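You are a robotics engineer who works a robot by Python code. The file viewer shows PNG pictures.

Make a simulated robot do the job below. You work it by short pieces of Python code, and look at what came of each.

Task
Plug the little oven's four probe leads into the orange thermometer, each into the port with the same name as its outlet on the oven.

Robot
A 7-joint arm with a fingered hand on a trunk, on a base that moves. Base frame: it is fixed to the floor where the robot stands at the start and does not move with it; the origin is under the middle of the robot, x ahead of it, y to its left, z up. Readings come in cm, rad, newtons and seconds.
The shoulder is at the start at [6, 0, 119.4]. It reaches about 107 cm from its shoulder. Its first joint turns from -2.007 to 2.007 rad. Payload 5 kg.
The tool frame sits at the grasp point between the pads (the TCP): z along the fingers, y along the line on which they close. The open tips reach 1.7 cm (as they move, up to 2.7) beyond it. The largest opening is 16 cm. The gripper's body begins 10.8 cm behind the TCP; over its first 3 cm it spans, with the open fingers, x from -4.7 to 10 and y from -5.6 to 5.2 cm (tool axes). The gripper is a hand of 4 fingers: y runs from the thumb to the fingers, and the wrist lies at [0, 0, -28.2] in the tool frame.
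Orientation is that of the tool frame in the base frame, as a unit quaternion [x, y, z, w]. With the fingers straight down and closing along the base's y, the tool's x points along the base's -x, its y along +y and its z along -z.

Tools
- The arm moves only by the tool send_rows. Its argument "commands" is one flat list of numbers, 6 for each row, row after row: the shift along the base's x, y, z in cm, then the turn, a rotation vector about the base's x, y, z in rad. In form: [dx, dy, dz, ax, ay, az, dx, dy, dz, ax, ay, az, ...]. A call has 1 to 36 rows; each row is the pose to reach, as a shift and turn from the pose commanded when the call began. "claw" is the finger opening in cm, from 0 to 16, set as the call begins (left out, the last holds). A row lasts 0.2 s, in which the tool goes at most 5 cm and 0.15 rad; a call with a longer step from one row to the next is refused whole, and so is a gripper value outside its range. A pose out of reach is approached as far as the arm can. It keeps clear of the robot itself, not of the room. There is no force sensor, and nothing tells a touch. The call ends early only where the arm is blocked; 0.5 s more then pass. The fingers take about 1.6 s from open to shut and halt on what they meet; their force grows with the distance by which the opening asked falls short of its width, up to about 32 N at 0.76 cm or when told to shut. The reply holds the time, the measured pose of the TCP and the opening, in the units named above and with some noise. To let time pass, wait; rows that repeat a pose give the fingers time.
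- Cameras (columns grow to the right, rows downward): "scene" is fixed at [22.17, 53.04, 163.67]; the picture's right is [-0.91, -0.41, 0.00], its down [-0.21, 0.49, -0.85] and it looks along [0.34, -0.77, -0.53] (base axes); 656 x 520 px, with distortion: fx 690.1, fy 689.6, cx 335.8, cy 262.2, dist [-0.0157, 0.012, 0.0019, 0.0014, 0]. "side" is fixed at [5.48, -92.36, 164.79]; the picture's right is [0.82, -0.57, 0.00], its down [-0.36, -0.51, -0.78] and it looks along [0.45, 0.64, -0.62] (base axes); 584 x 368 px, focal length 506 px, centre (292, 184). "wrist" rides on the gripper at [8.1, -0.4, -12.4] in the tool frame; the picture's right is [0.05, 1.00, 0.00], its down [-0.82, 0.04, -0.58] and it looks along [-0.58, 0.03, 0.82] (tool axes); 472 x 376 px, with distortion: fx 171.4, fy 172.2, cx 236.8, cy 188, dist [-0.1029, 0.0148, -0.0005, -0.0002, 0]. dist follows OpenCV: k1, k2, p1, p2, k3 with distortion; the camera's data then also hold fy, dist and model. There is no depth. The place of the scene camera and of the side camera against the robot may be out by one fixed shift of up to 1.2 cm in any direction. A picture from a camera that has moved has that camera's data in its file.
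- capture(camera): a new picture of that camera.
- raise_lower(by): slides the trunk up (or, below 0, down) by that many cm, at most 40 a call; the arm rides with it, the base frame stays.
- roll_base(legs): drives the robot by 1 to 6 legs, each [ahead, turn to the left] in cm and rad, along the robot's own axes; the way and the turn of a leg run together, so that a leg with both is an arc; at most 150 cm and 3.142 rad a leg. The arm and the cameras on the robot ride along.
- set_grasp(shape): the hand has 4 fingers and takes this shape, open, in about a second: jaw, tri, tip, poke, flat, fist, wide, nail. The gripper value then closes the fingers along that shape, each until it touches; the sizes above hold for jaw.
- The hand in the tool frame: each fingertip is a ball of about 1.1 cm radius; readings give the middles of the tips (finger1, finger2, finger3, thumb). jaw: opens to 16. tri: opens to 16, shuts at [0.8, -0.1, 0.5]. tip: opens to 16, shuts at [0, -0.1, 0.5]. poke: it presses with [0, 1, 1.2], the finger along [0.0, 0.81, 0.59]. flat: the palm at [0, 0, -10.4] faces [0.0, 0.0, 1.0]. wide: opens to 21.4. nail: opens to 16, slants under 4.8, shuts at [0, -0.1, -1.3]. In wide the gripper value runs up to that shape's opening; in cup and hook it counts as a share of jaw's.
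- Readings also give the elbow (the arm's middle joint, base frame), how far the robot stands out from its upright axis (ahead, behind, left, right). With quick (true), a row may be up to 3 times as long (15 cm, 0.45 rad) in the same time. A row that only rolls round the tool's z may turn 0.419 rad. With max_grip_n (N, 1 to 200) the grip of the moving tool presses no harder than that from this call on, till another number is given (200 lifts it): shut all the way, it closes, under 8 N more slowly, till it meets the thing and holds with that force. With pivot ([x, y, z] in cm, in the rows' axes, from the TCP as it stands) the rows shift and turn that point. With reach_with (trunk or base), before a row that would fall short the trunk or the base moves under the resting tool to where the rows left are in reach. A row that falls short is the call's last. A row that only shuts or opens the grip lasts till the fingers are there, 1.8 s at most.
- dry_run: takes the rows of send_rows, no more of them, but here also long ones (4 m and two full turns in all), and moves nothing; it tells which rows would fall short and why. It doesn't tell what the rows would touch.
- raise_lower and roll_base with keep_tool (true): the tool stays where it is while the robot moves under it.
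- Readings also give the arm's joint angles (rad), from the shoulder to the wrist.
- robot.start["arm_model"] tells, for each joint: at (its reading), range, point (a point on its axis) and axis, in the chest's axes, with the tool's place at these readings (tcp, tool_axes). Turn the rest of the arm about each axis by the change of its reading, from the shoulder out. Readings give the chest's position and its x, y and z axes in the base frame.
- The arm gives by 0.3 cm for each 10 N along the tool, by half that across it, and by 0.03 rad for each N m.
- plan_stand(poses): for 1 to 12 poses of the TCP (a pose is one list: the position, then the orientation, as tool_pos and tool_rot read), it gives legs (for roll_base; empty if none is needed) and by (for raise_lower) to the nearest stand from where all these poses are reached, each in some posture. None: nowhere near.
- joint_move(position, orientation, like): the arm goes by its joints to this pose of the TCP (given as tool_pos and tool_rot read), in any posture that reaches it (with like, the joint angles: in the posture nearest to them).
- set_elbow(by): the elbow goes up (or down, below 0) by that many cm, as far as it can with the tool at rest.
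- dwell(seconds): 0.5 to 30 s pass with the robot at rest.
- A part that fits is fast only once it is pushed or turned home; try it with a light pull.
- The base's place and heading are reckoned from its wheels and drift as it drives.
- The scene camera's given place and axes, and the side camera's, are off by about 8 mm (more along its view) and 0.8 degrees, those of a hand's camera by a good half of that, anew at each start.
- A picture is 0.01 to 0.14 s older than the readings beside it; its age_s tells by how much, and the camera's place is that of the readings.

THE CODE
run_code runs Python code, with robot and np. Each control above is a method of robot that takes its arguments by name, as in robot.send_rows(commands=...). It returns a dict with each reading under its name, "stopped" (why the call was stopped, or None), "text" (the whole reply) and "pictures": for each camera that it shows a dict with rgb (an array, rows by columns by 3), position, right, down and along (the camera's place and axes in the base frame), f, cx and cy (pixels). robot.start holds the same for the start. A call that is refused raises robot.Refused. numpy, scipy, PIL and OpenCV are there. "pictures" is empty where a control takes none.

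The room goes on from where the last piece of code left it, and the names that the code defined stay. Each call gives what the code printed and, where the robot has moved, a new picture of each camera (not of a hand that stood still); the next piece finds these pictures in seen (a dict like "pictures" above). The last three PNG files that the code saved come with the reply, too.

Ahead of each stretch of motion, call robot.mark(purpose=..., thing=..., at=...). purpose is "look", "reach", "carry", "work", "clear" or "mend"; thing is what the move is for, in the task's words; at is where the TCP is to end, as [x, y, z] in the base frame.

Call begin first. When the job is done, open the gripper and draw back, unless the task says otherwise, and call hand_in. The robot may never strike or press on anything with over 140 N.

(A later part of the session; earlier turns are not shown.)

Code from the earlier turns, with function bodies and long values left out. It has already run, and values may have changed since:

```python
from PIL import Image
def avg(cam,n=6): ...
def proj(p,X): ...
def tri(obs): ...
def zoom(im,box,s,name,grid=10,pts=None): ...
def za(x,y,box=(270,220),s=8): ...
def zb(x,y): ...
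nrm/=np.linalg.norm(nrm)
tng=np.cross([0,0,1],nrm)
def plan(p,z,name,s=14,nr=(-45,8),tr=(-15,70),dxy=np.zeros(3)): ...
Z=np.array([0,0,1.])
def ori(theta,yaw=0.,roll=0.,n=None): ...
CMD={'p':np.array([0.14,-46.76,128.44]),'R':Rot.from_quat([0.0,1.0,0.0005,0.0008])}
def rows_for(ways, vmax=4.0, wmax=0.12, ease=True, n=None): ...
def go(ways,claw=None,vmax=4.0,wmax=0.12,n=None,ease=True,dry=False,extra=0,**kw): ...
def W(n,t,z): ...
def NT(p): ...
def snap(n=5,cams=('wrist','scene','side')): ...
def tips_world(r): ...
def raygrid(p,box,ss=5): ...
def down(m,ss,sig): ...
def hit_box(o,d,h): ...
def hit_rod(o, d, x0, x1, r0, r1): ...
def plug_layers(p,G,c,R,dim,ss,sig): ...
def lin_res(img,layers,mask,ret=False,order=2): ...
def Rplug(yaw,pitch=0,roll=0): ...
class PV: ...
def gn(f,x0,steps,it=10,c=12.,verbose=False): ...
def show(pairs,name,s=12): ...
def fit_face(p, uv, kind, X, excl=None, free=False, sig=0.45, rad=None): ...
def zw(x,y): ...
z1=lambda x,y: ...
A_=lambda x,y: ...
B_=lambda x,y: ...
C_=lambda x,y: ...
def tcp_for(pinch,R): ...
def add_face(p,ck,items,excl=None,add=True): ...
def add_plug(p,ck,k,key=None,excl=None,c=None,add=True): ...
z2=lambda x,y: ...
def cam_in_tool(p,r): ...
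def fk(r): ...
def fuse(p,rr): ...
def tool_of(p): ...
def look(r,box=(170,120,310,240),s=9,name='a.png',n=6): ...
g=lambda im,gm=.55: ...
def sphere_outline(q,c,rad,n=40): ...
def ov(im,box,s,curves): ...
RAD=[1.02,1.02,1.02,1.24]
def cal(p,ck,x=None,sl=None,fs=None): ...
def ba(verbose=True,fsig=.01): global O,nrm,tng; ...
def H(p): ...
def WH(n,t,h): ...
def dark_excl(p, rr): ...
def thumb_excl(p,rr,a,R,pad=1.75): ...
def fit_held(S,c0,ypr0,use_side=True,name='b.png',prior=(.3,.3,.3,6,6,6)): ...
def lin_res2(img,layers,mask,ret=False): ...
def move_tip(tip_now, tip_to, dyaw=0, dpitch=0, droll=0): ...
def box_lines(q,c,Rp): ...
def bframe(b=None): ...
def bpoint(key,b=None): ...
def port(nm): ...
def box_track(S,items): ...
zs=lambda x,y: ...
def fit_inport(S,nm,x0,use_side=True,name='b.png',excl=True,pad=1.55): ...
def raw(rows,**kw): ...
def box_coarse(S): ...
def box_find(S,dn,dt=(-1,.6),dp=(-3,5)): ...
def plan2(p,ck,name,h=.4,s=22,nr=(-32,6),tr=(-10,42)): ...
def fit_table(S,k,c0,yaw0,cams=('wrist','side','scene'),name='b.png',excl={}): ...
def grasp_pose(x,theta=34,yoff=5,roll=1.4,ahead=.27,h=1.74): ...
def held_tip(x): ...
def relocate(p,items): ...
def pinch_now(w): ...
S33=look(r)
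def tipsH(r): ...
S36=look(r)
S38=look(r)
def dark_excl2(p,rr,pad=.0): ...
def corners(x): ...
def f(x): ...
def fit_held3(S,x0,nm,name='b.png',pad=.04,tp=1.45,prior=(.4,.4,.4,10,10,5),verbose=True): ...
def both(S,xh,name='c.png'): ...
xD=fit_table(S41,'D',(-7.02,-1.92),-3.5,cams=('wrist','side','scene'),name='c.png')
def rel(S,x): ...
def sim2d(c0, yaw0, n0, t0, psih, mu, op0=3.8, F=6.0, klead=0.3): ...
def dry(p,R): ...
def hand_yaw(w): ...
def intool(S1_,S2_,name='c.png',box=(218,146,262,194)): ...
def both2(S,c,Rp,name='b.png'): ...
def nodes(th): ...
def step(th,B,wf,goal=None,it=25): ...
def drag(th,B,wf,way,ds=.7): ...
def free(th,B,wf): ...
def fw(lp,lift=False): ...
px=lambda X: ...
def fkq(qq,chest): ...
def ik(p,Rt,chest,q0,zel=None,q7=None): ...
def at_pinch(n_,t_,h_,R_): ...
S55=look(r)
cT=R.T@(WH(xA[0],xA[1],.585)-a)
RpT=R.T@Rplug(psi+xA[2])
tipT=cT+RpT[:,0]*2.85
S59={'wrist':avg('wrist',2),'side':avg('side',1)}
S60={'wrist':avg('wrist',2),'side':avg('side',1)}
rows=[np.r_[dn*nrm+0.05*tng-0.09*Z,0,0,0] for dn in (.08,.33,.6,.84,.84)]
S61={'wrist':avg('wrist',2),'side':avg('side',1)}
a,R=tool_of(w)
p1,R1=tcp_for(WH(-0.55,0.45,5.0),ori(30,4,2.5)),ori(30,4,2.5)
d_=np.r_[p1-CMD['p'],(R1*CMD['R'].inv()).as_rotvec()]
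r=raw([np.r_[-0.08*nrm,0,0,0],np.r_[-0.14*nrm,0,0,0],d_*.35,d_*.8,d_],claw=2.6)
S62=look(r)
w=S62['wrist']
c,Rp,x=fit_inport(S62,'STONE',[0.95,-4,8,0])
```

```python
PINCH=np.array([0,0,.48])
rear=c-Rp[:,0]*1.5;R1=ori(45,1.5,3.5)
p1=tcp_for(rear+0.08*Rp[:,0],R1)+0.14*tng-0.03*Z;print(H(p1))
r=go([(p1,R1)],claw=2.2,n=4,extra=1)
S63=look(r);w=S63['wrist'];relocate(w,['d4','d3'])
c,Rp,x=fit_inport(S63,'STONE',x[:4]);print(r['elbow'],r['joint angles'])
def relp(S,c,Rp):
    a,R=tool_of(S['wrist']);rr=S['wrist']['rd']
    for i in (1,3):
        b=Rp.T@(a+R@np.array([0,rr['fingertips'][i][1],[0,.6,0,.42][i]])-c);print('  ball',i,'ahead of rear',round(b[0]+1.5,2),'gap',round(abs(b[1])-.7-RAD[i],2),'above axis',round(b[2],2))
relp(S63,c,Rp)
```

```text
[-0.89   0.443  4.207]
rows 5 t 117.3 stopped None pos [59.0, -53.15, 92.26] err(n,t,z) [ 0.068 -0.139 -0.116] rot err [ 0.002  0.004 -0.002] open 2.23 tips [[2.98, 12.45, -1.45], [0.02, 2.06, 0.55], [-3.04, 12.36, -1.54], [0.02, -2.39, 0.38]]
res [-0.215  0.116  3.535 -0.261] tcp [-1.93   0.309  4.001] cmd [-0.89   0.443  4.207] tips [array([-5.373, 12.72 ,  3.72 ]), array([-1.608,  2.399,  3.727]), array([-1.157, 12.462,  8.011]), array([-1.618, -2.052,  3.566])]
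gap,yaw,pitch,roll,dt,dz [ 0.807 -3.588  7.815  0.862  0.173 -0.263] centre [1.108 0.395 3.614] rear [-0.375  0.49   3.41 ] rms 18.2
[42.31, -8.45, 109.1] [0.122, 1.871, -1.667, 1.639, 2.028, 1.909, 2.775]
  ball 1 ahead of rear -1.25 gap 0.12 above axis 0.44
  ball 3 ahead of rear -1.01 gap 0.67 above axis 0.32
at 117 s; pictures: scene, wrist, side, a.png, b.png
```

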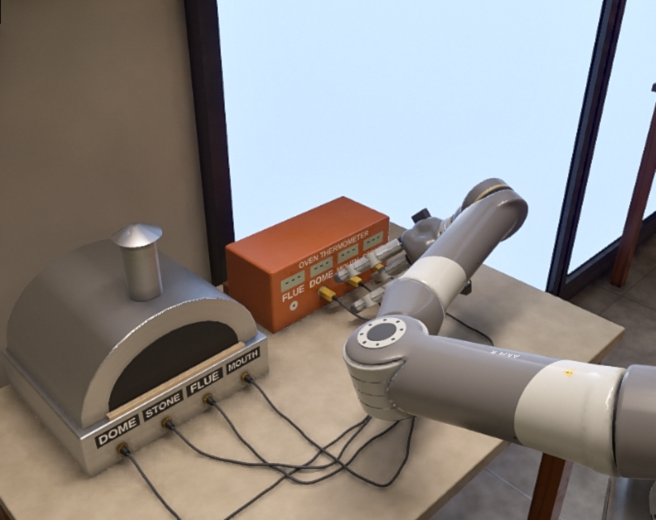

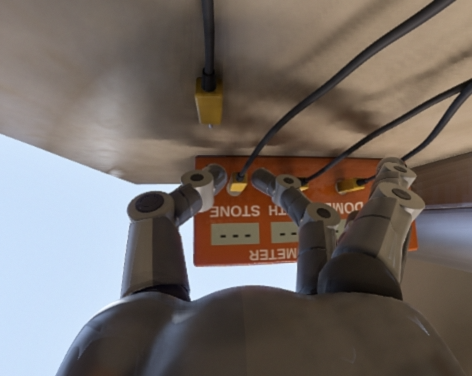

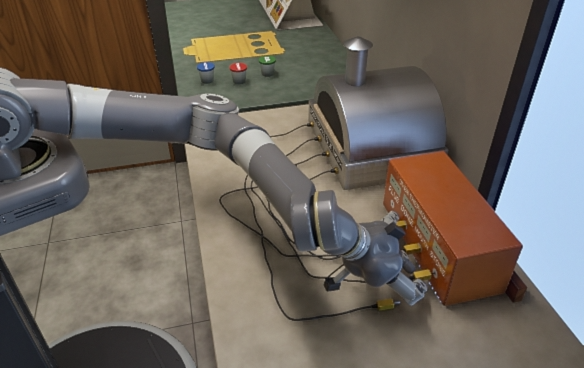

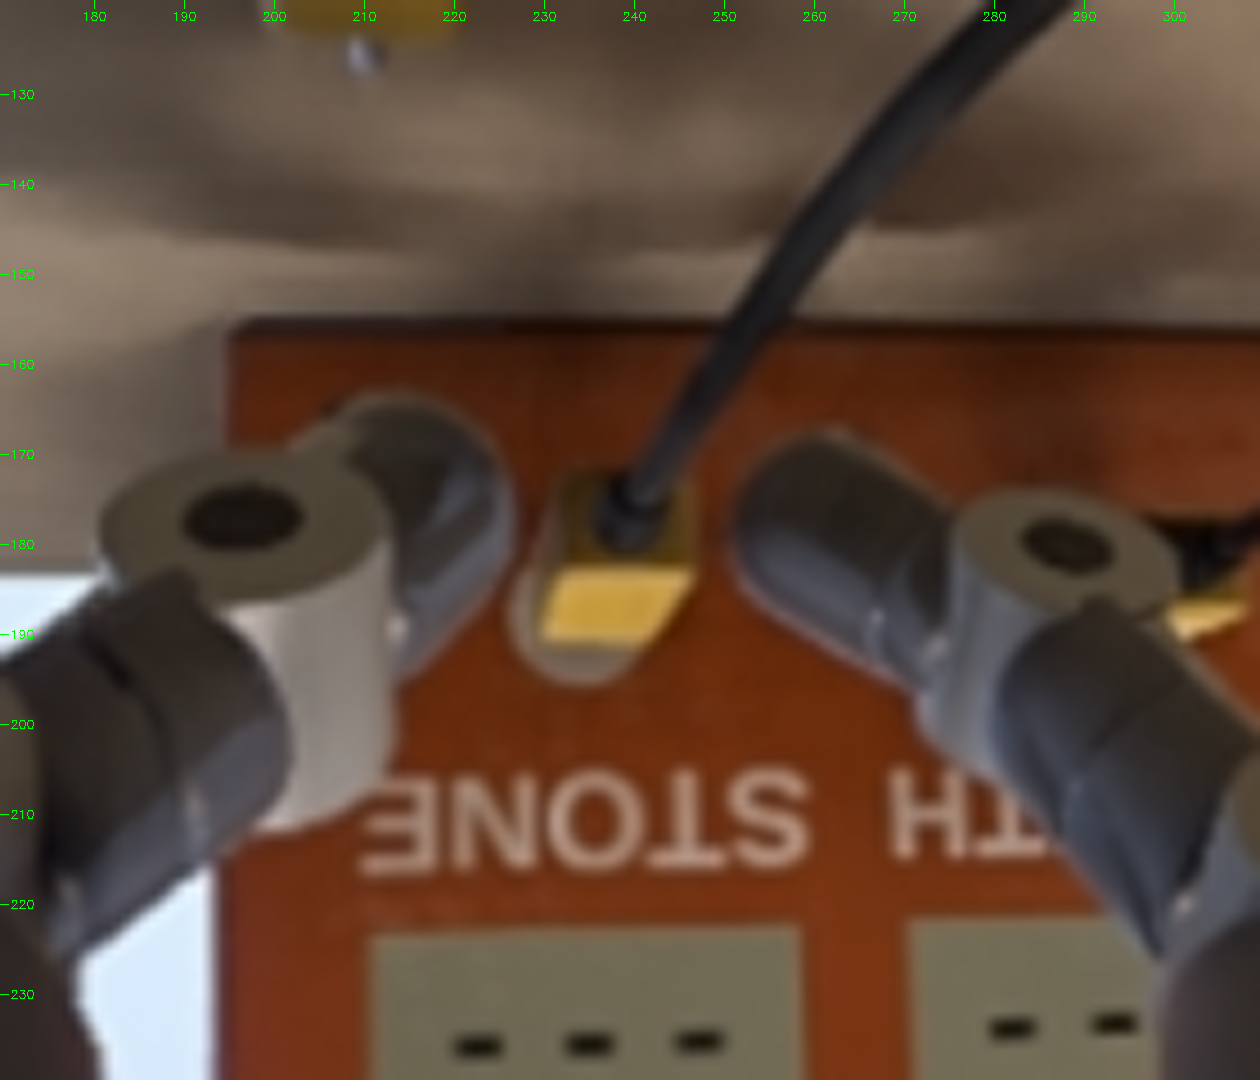

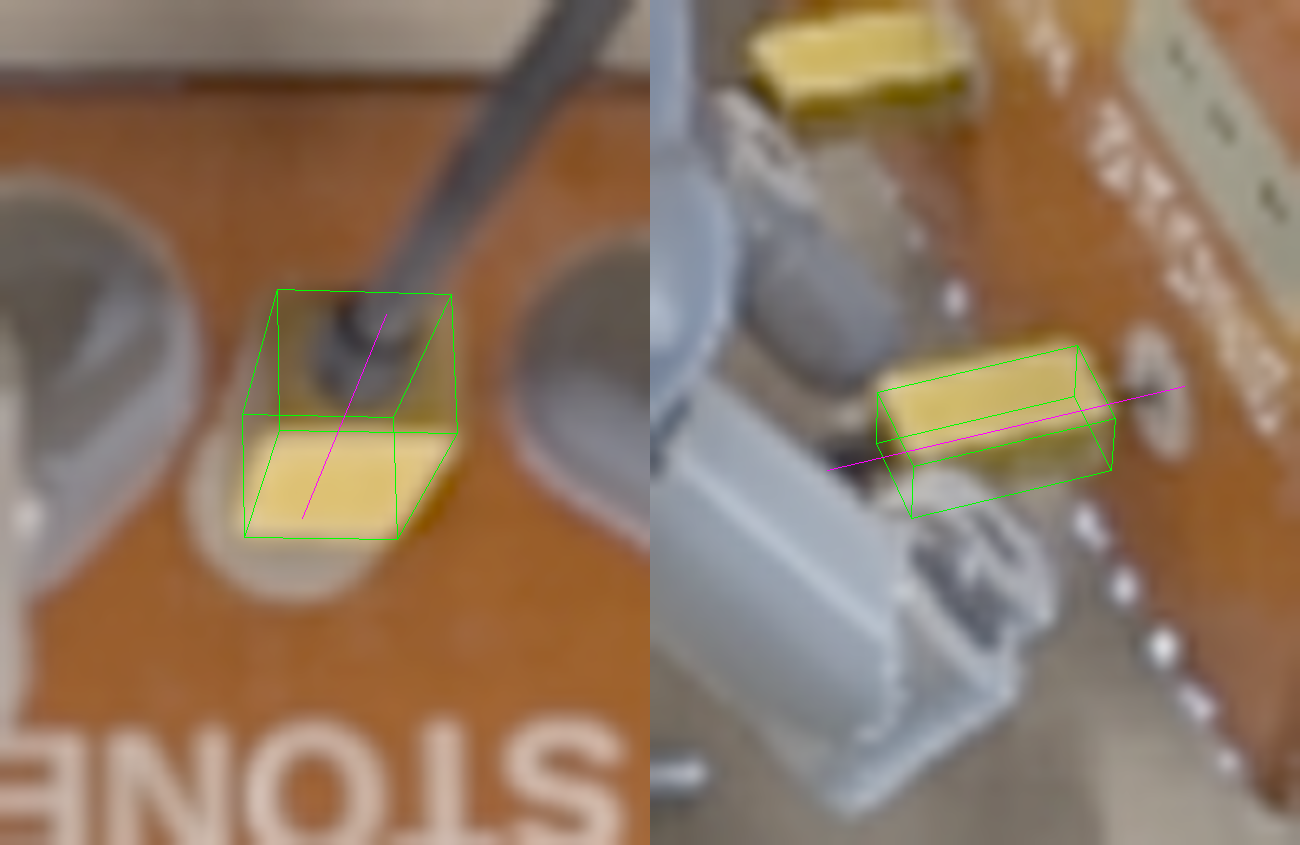

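```python
w['slack']=np.zeros(6);relocate(w,['d4'])
c,Rp,x=fit_inport(S63,'STONE',[1.04,-3.7,4.3,0],pad=1.9);relp(S63,c,Rp)
```

```text
res [0.009 0.026] tcp [-0.801  0.347  4.124] cmd [-0.89   0.443  4.207] tips [array([-4.241, 12.759,  3.846]), array([-0.478,  2.437,  3.851]), array([-0.026, 12.498,  8.139]), array([-0.489, -2.013,  3.688])]
gap,yaw,pitch,roll,dt,dz [ 0.969 -4.277  6.211  1.443  0.015  0.013] centre [0.941 0.277 3.936] rear [-0.546  0.391  3.774] rms 8.3
  ball 1 ahead of rear -0.03 gap 0.33 above axis 0.01
  ball 3 ahead of rear 0.27 gap 0.45 above axis -0.07
at 117 s; pictures: b.png
```

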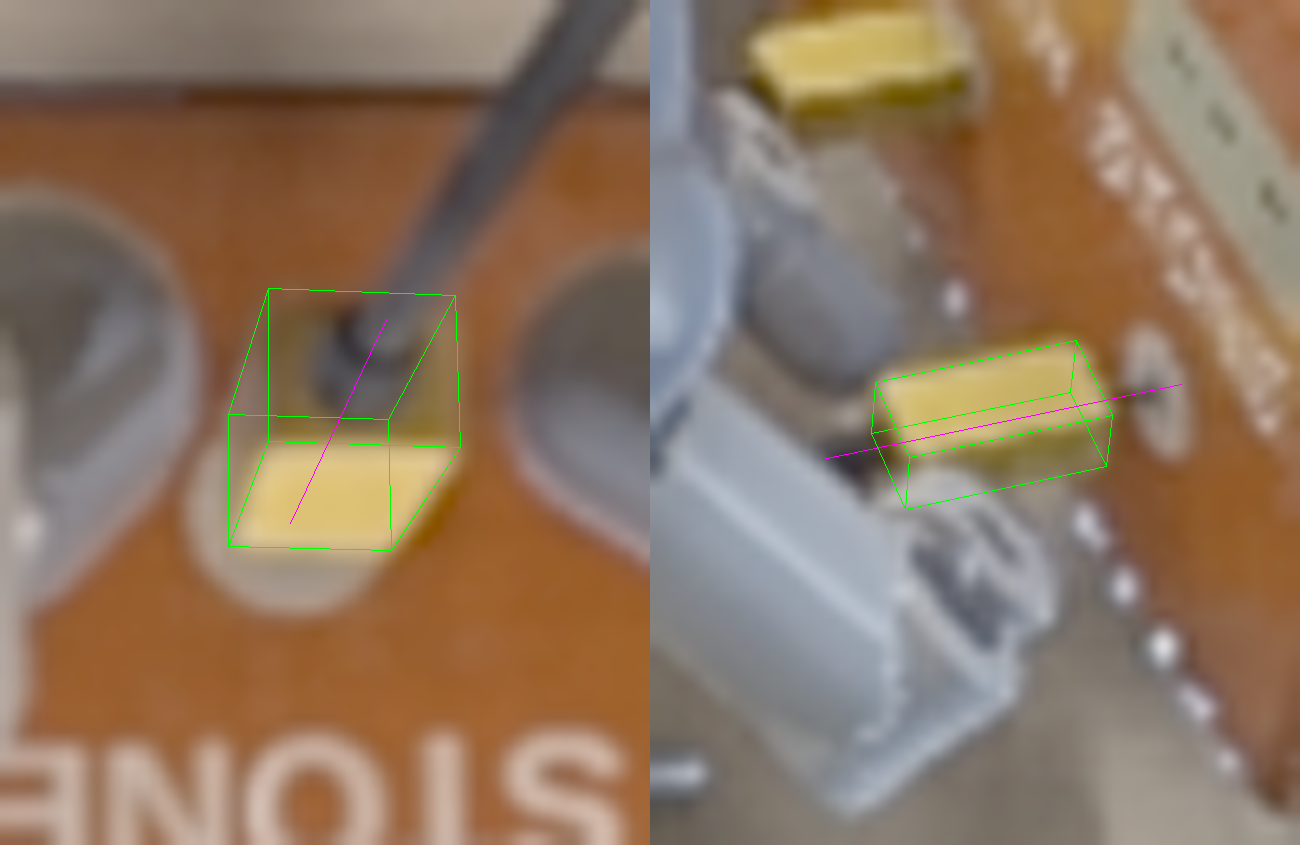

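```python
r=go([(CMD['p']+0.04*tng+0.03*nrm,None)],claw=0,max_grip_n=24,n=1,extra=3)
S64=look(r);w=S64['wrist'];relocate(w,['d4'])
c,Rp,x=fit_inport(S64,'STONE',x[:4]);relp(S64,c,Rp)
if 0.85<r['opening']<1.4 and 0.7<x[0]<1.2:
    hole=c+Rp[:,0]*(1.5+x[0])
    p1,R1=move_tip(hole,hole+0.1*nrm,dyaw=-x[1]*.9,dpitch=-x[2]*.9)
    robot.mark(purpose='work',thing='STONE probe plug into the STONE port',at=[float(v) for v in p1+1.7*nrm])
    r=go([(p1,R1)],n=3,extra=1)
    S65=look(r);w=S65['wrist'];relocate(w,['d4'])
    c,Rp,x=fit_inport(S65,'STONE',[x[0]-.05,0,0,x[3]]);relp(S65,c,Rp);print(r['elbow'],r['joint angles'])
```

```text
rows 4 t 119.2 stopped None pos [59.0, -53.16, 92.27] err(n,t,z) [ 0.041 -0.188 -0.106] rot err [ 0.003  0.001 -0.001] open 0.91 tips [[2.99, 10.04, 0.05], [0.02, 1.45, 0.63], [-2.98, 9.74, 0.39], [0.02, -1.57, 0.41]]
res [0.009 0.029] tcp [-0.791  0.318  4.152] cmd [-0.86   0.483  4.207] tips [array([-3.113, 10.421,  2.646]), array([-0.396,  1.803,  3.782]), array([1.378, 9.977, 6.58 ]), array([-0.481, -1.223,  3.749])]
gap,yaw,pitch,roll,dt,dz [ 0.996 -5.863  6.229  1.066 -0.03   0.053] centre [0.92  0.303 3.973] rear [-0.563  0.458  3.81 ] rms 9.3
  ball 1 ahead of rear 0.02 gap -0.37 above axis -0.02
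  ball 3 ahead of rear 0.27 gap -0.28 above axis -0.05
rows 4 t 120.9 stopped None pos [58.95, -53.4, 92.84] err(n,t,z) [-0.015 -0.039  0.049] rot err [ 0.003  0.001 -0.005] open 0.92 tips [[3.04, 9.54, 0.58], [0.02, 1.45, 0.63], [-2.99, 9.47, 0.55], [0.02, -1.57, 0.41]]
res [-0.01   0.027] tcp [-0.75   0.03   4.703] cmd [-0.765  0.092  4.622] tips [array([-3.756,  9.437,  2.958]), array([-0.526,  1.542,  4.299]), array([0.899, 9.614, 6.787]), array([-0.342, -1.48 ,  4.271])]
gap,yaw,pitch,roll,dt,dz [ 1.018 -1.924 -1.129  0.866 -0.029  0.073] centre [0.872 0.135 4.313] rear [-0.627  0.188  4.342] rms 8.6
  ball 1 ahead of rear 0.05 gap -0.37 above axis -0.03
  ball 3 ahead of rear 0.37 gap -0.28 above axis -0.03
[41.8, -11.4, 110.06] [0.194, 1.852, -1.733, 1.532, 1.881, 2.012, 2.717]
at 121 s; pictures: scene, wrist, side, a.png, b.png
```

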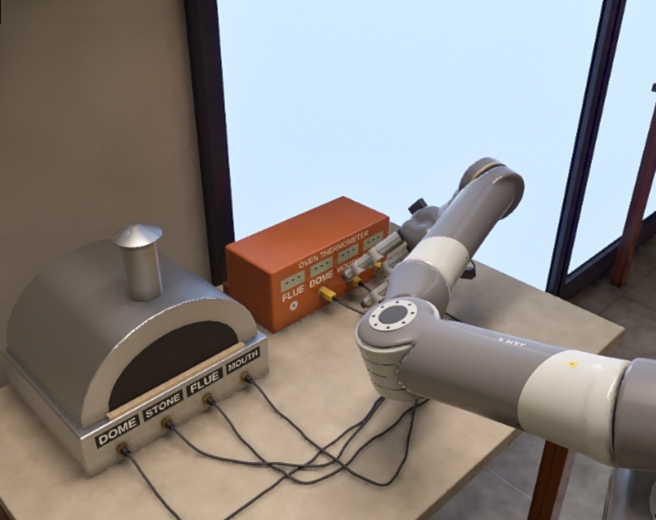

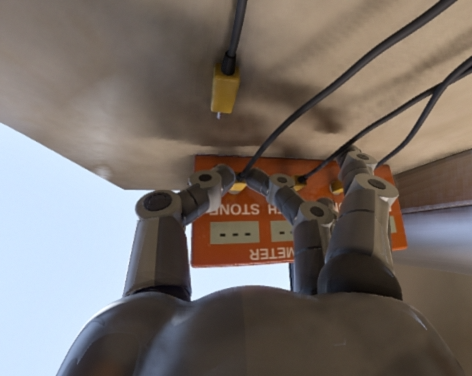

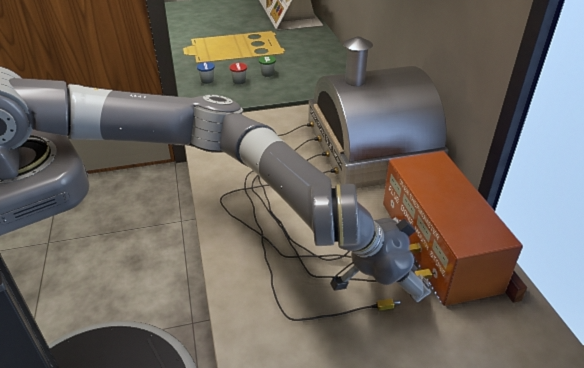

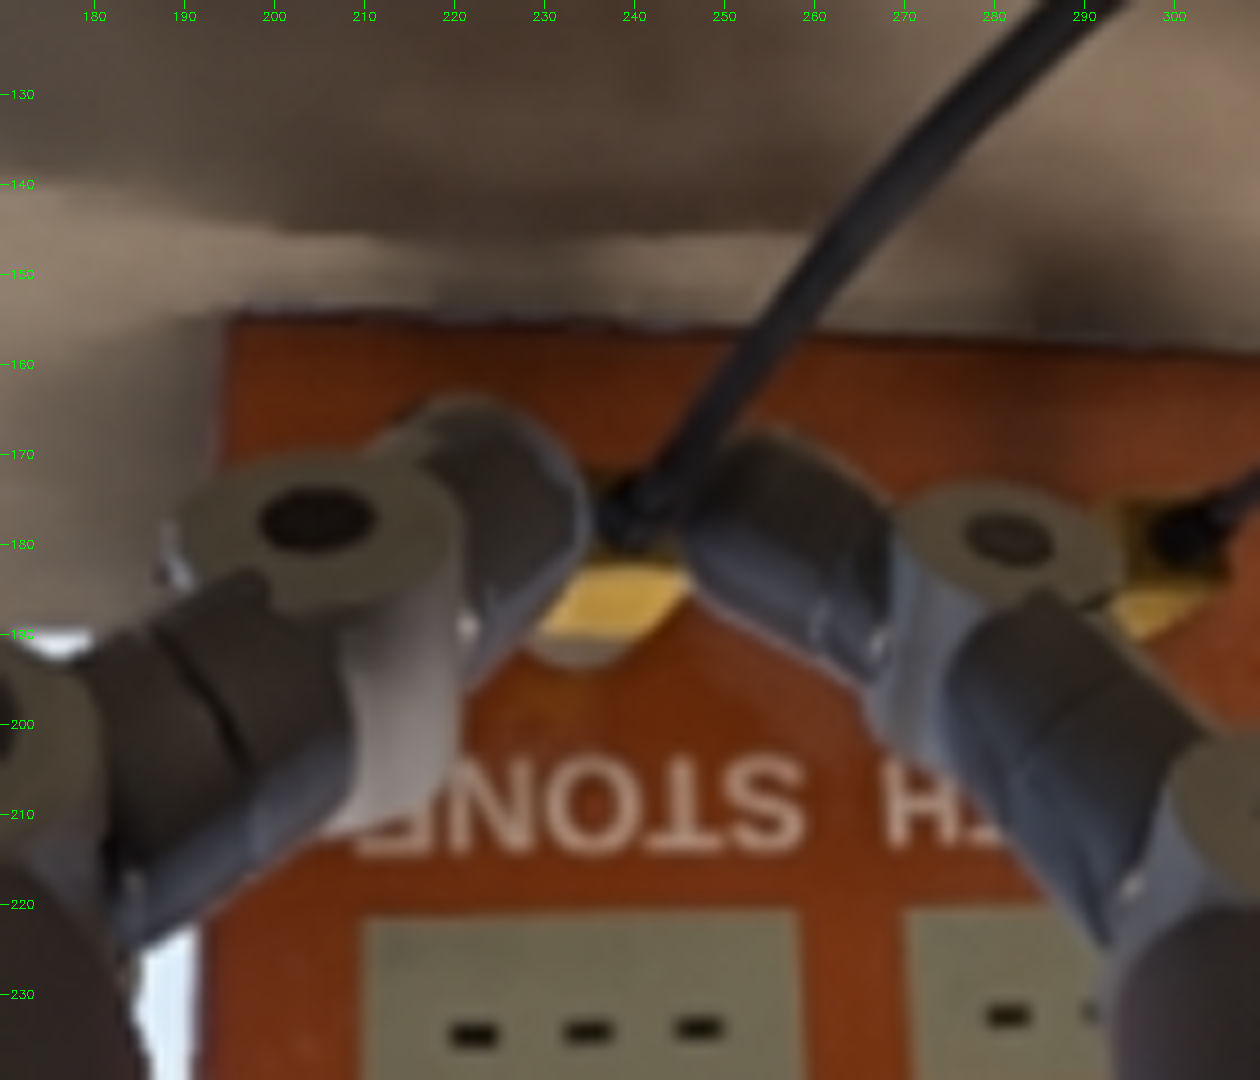

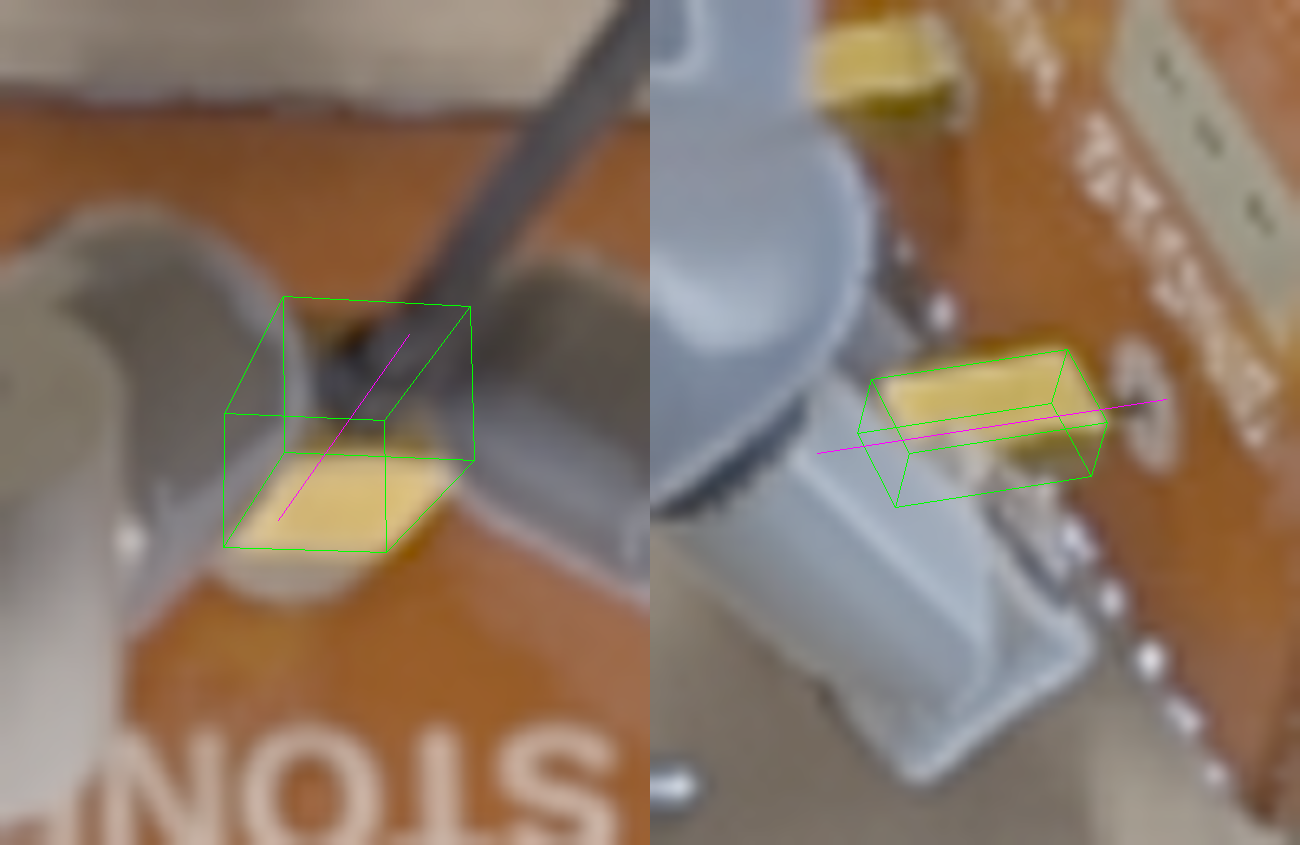

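```python
p0=CMD['p'].copy()
r=go([(p0+1.8*nrm-0.04*tng,None)],n=6,extra=2)
S66=look(r);w=S66['wrist'];relocate(w,['d4'])
c,Rp,x=fit_inport(S66,'STONE',[0.1,-1,0,1]);relp(S66,c,Rp)
```

```text
rows 8 t 122.7 stopped None pos [59.89, -54.12, 92.77] err(n,t,z) [-0.68  -0.339 -0.021] rot err [ 0.004  0.005 -0.001] open 0.95 tips [[3.04, 9.54, 0.58], [-0.06, 1.56, 0.65], [-2.99, 9.47, 0.55], [-0.02, -1.51, 0.31]]
res [-0.008  0.002] tcp [ 0.326 -0.19   4.623] cmd [1.035 0.052 4.622] tips [array([-2.701,  9.215,  2.896]), array([0.608, 1.438, 4.26 ]), array([1.974, 9.396, 6.702]), array([ 0.696, -1.65 ,  4.295])]
gap,yaw,pitch,roll,dt,dz [ 0.025 -1.399  0.035 -0.188 -0.058  0.074] centre [1.863 0.057 4.263] rear [0.364 0.096 4.262] rms 9.1
  ball 1 ahead of rear 0.13 gap -0.38 above axis 0.0
  ball 3 ahead of rear 0.43 gap -0.22 above axis -0.07
at 123 s; pictures: scene, wrist, side, a.png, b.png
```

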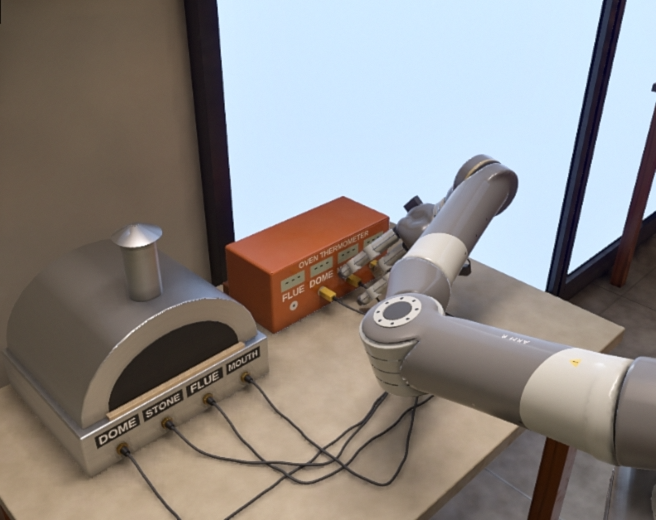

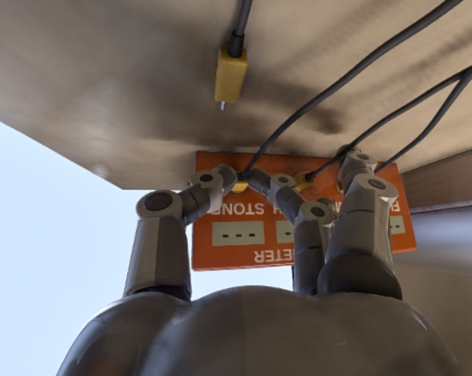

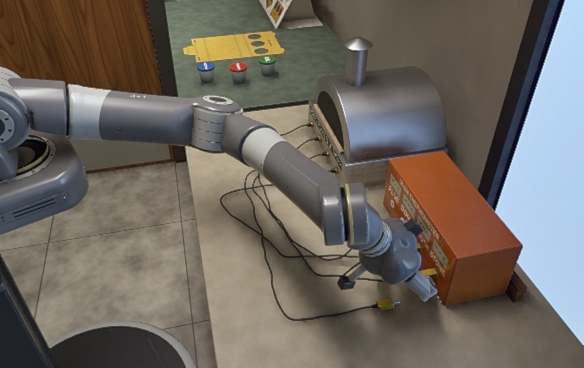

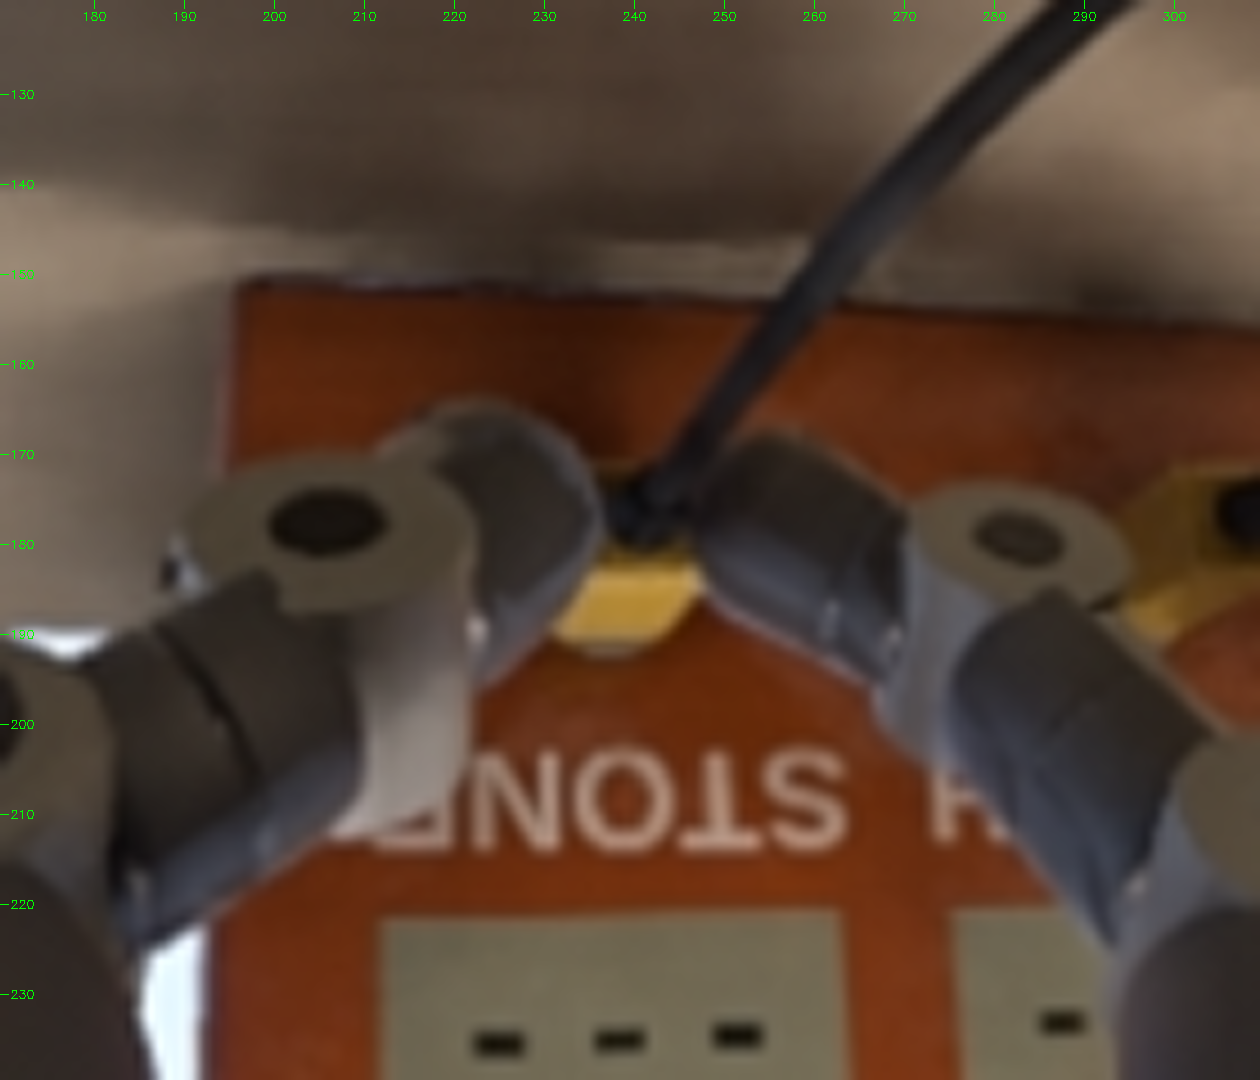

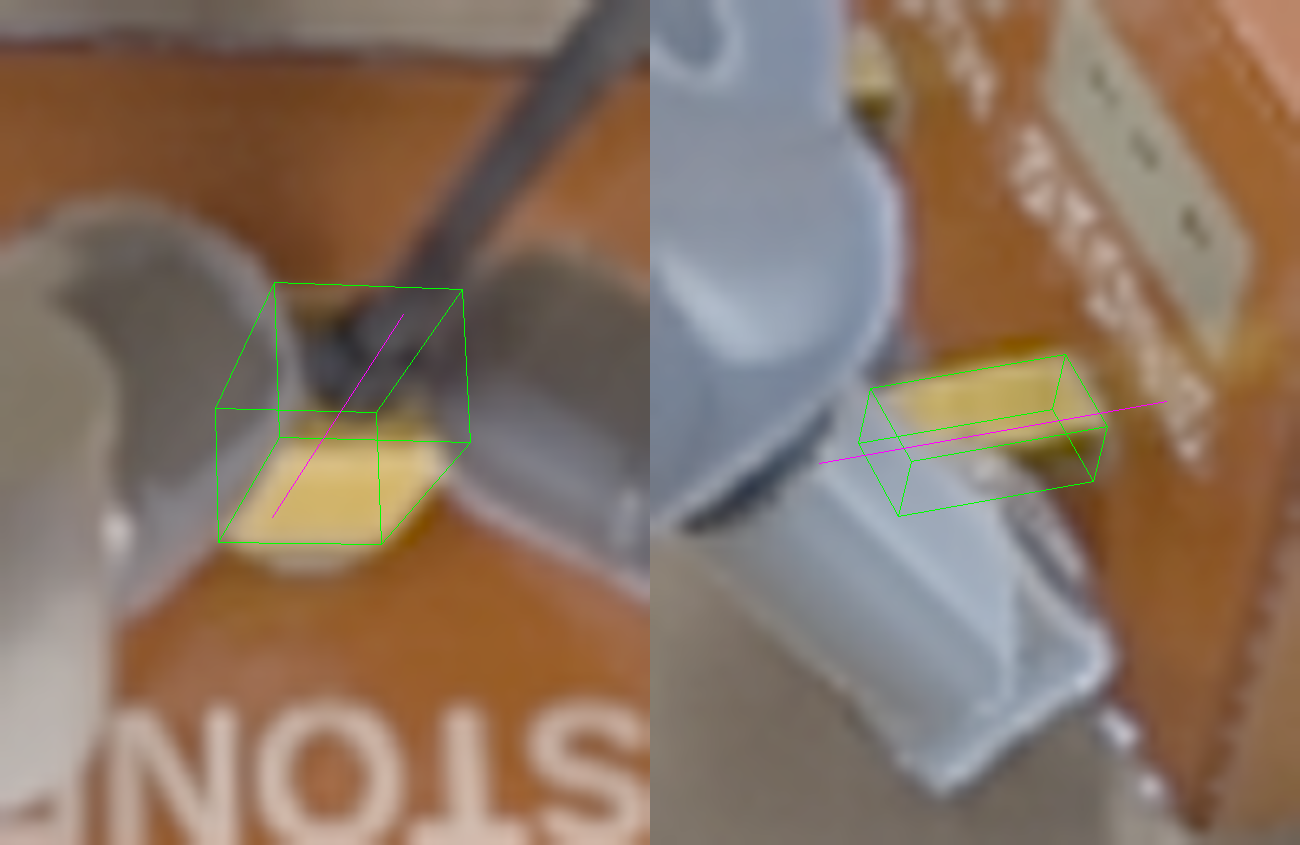

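```python
robot.mark(purpose='work',thing='STONE probe plug: light pull to check it',at=[float(v) for v in CMD['p']-1.2*nrm])
r=go([(CMD['p']-1.2*nrm,None)],n=3,extra=2)
S67=look(r);w=S67['wrist'];relocate(w,['d4'])
c,Rp,x=fit_inport(S67,'STONE',[0.1,-1,0,1]);relp(S67,c,Rp)
xD=fit_table(S67,'D',xD[:2],xD[2],cams=('wrist','side'),name='c.png')
plan2(S67['side'],'side','d.png',h=0.3,nr=(-35,8),tr=(-10,45))
```

```text
rows 5 t 123.8 stopped None pos [59.87, -53.66, 92.82] err(n,t,z) [0.338 0.084 0.029] rot err [ 0.003 -0.001 -0.001] open 0.88 tips [[3.04, 9.54, 0.58], [-0.06, 1.56, 0.65], [-2.99, 9.47, 0.55], [0.03, -1.63, 0.32]]
res [-0.021  0.013] tcp [0.2   0.051 4.641] cmd [-0.165  0.052  4.622] tips [array([-2.823,  9.455,  2.904]), array([0.483, 1.679, 4.282]), array([1.824, 9.636, 6.743]), array([ 0.554, -1.528,  4.266])]
gap,yaw,pitch,roll,dt,dz [ 0.083 -3.666  0.225  0.802 -0.017  0.081] centre [1.808 0.162 4.265] rear [0.311 0.261 4.259] rms 9.3
  ball 1 ahead of rear 0.0 gap -0.31 above axis 0.0
  ball 3 ahead of rear 0.44 gap -0.19 above axis -0.03
D ('wrist', 'side') [-6.966 -1.967 -3.307] 9.3 rear [-8.463 -1.881  0.585]
at 124 s; pictures: scene, wrist, side, b.png, c.png, d.png
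```

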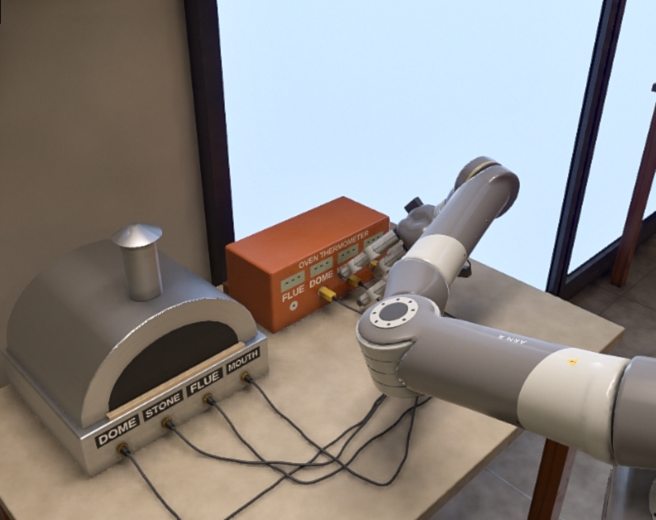

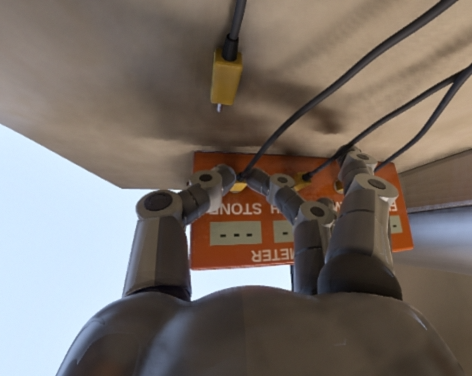

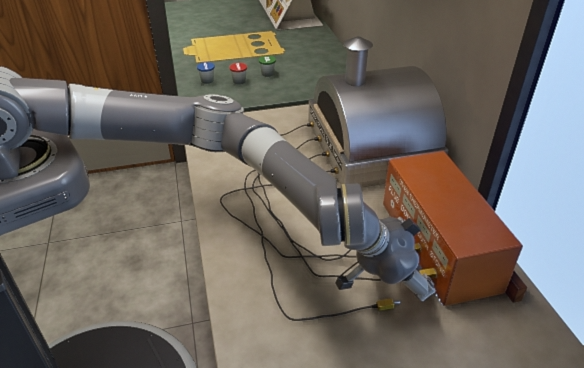

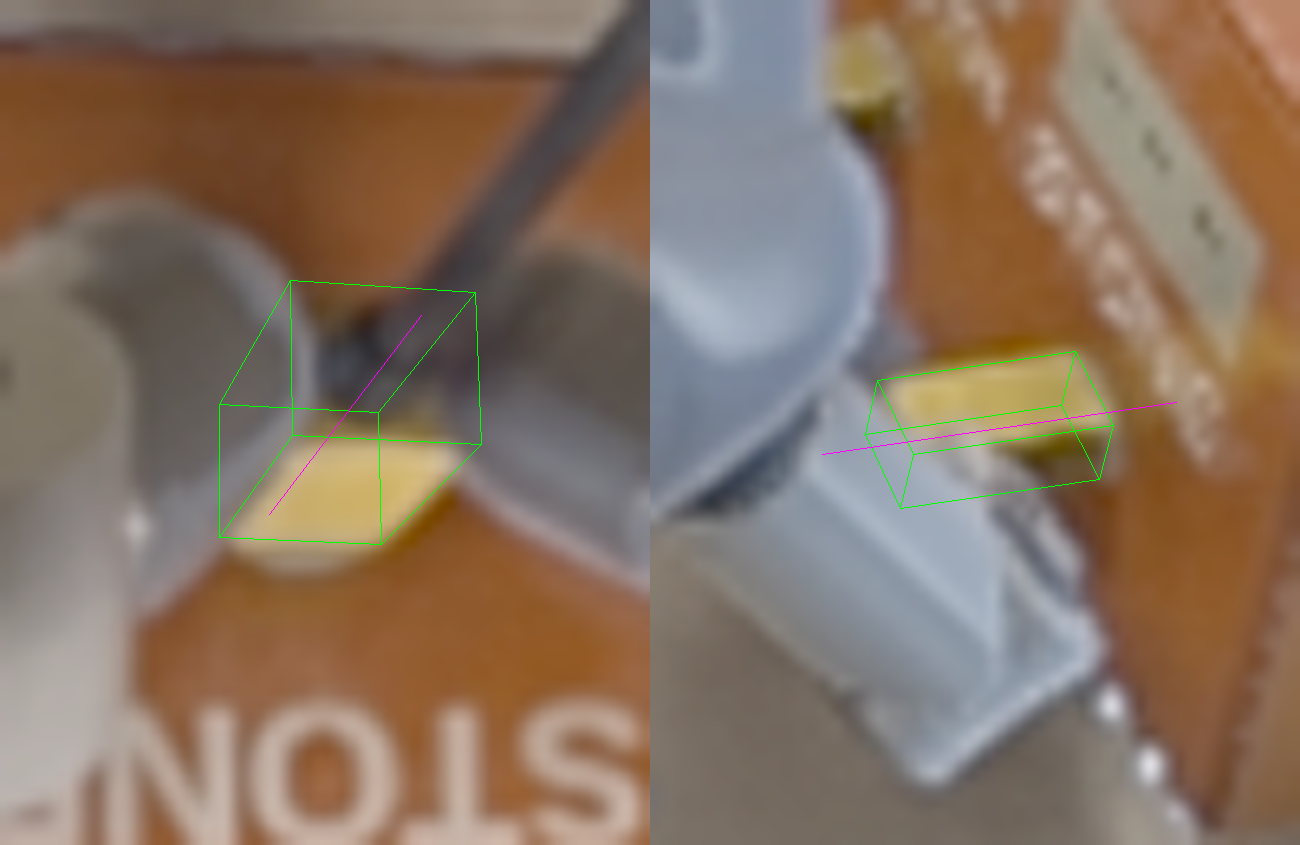

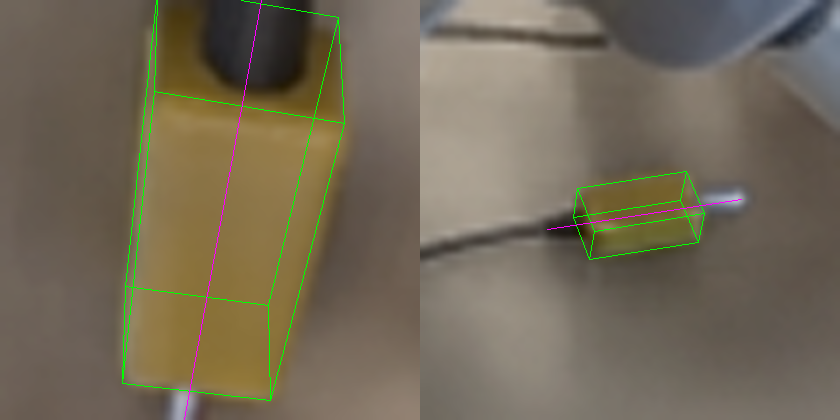

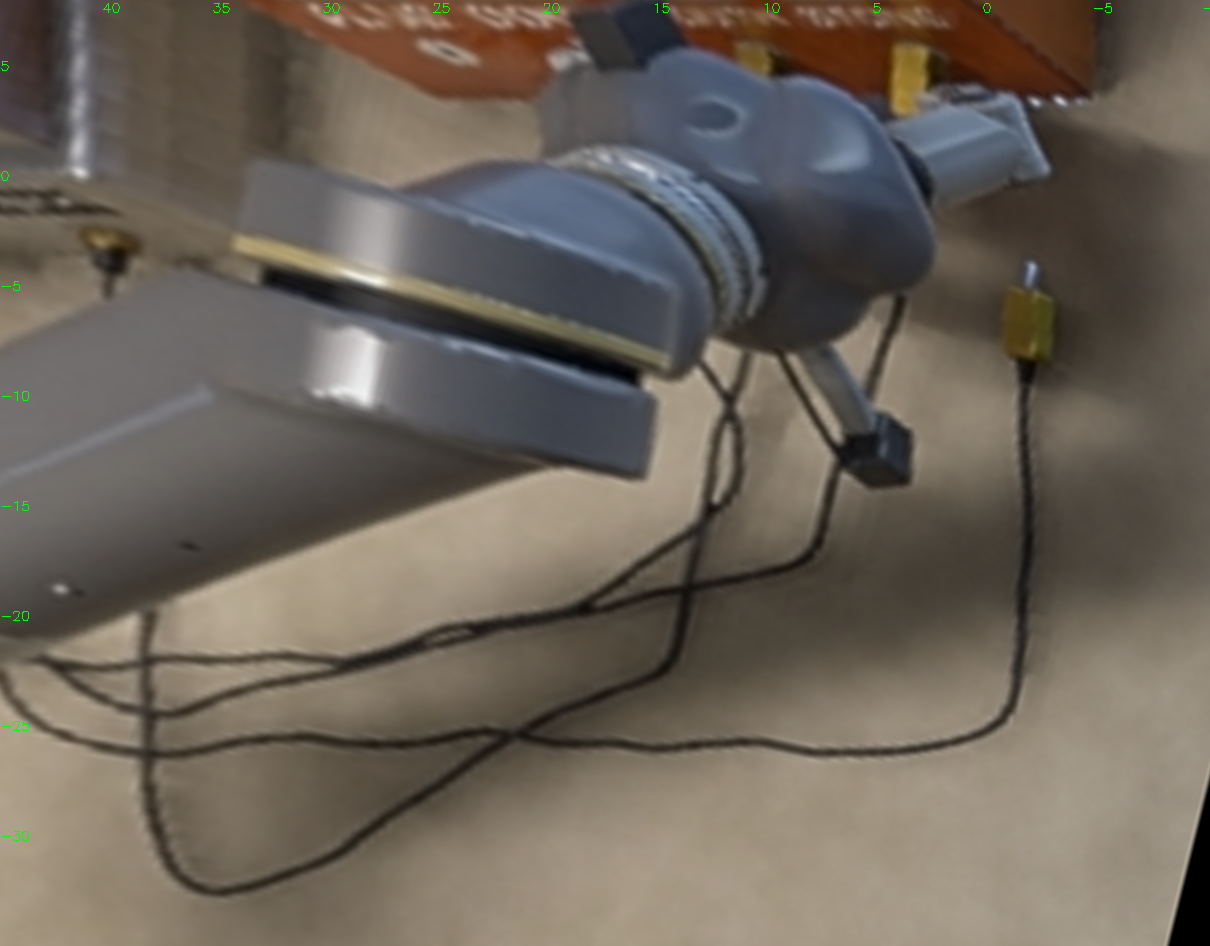

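```python
qc=cal(S33['scene'],'scene');qs=cal(S55['side'],'side')
def arch(n_,tc,ry,rz,h0): 
    a_=np.linspace(0,np.pi,40);return np.array([WH(n_,tc-ry*np.cos(v),h0+rz*np.sin(v)) for v in a_])
def edges(q):
    out=[]
    for A_,B_ in [((-3.45,32.4,0),(-3.45,32.4,7.3)),((-3.45,32.4,7.3),(-3.45,64,7.3)),((-3.45,32.4,7.3),(24,32.4,7.3)),((-3.45,32.4,0),(24,32.4,0)),((-3.45,32.4,0),(-3.45,64,0))]:
        out.append((proj(q,np.linspace(WH(*A_),WH(*B_),10)),(0,255,0)))
    return out
Image.fromarray(ov(g(S33['scene']['rgb'],.8),(0,220,320,490),4,edges(qc))).save('a.png')
Image.fromarray(ov(g(S36['side']['rgb'],.8),(290,30,470,210),6,edges(qs))).save('b.png')
qw=cal(S38['wrist'],'wrist')
Image.fromarray(ov(g(S38['wrist']['rgb'],.6),(230,150,472,320),5,edges(qw))).save('c.png')
```

```text
at 124 s; pictures: a.png, b.png, c.png
```

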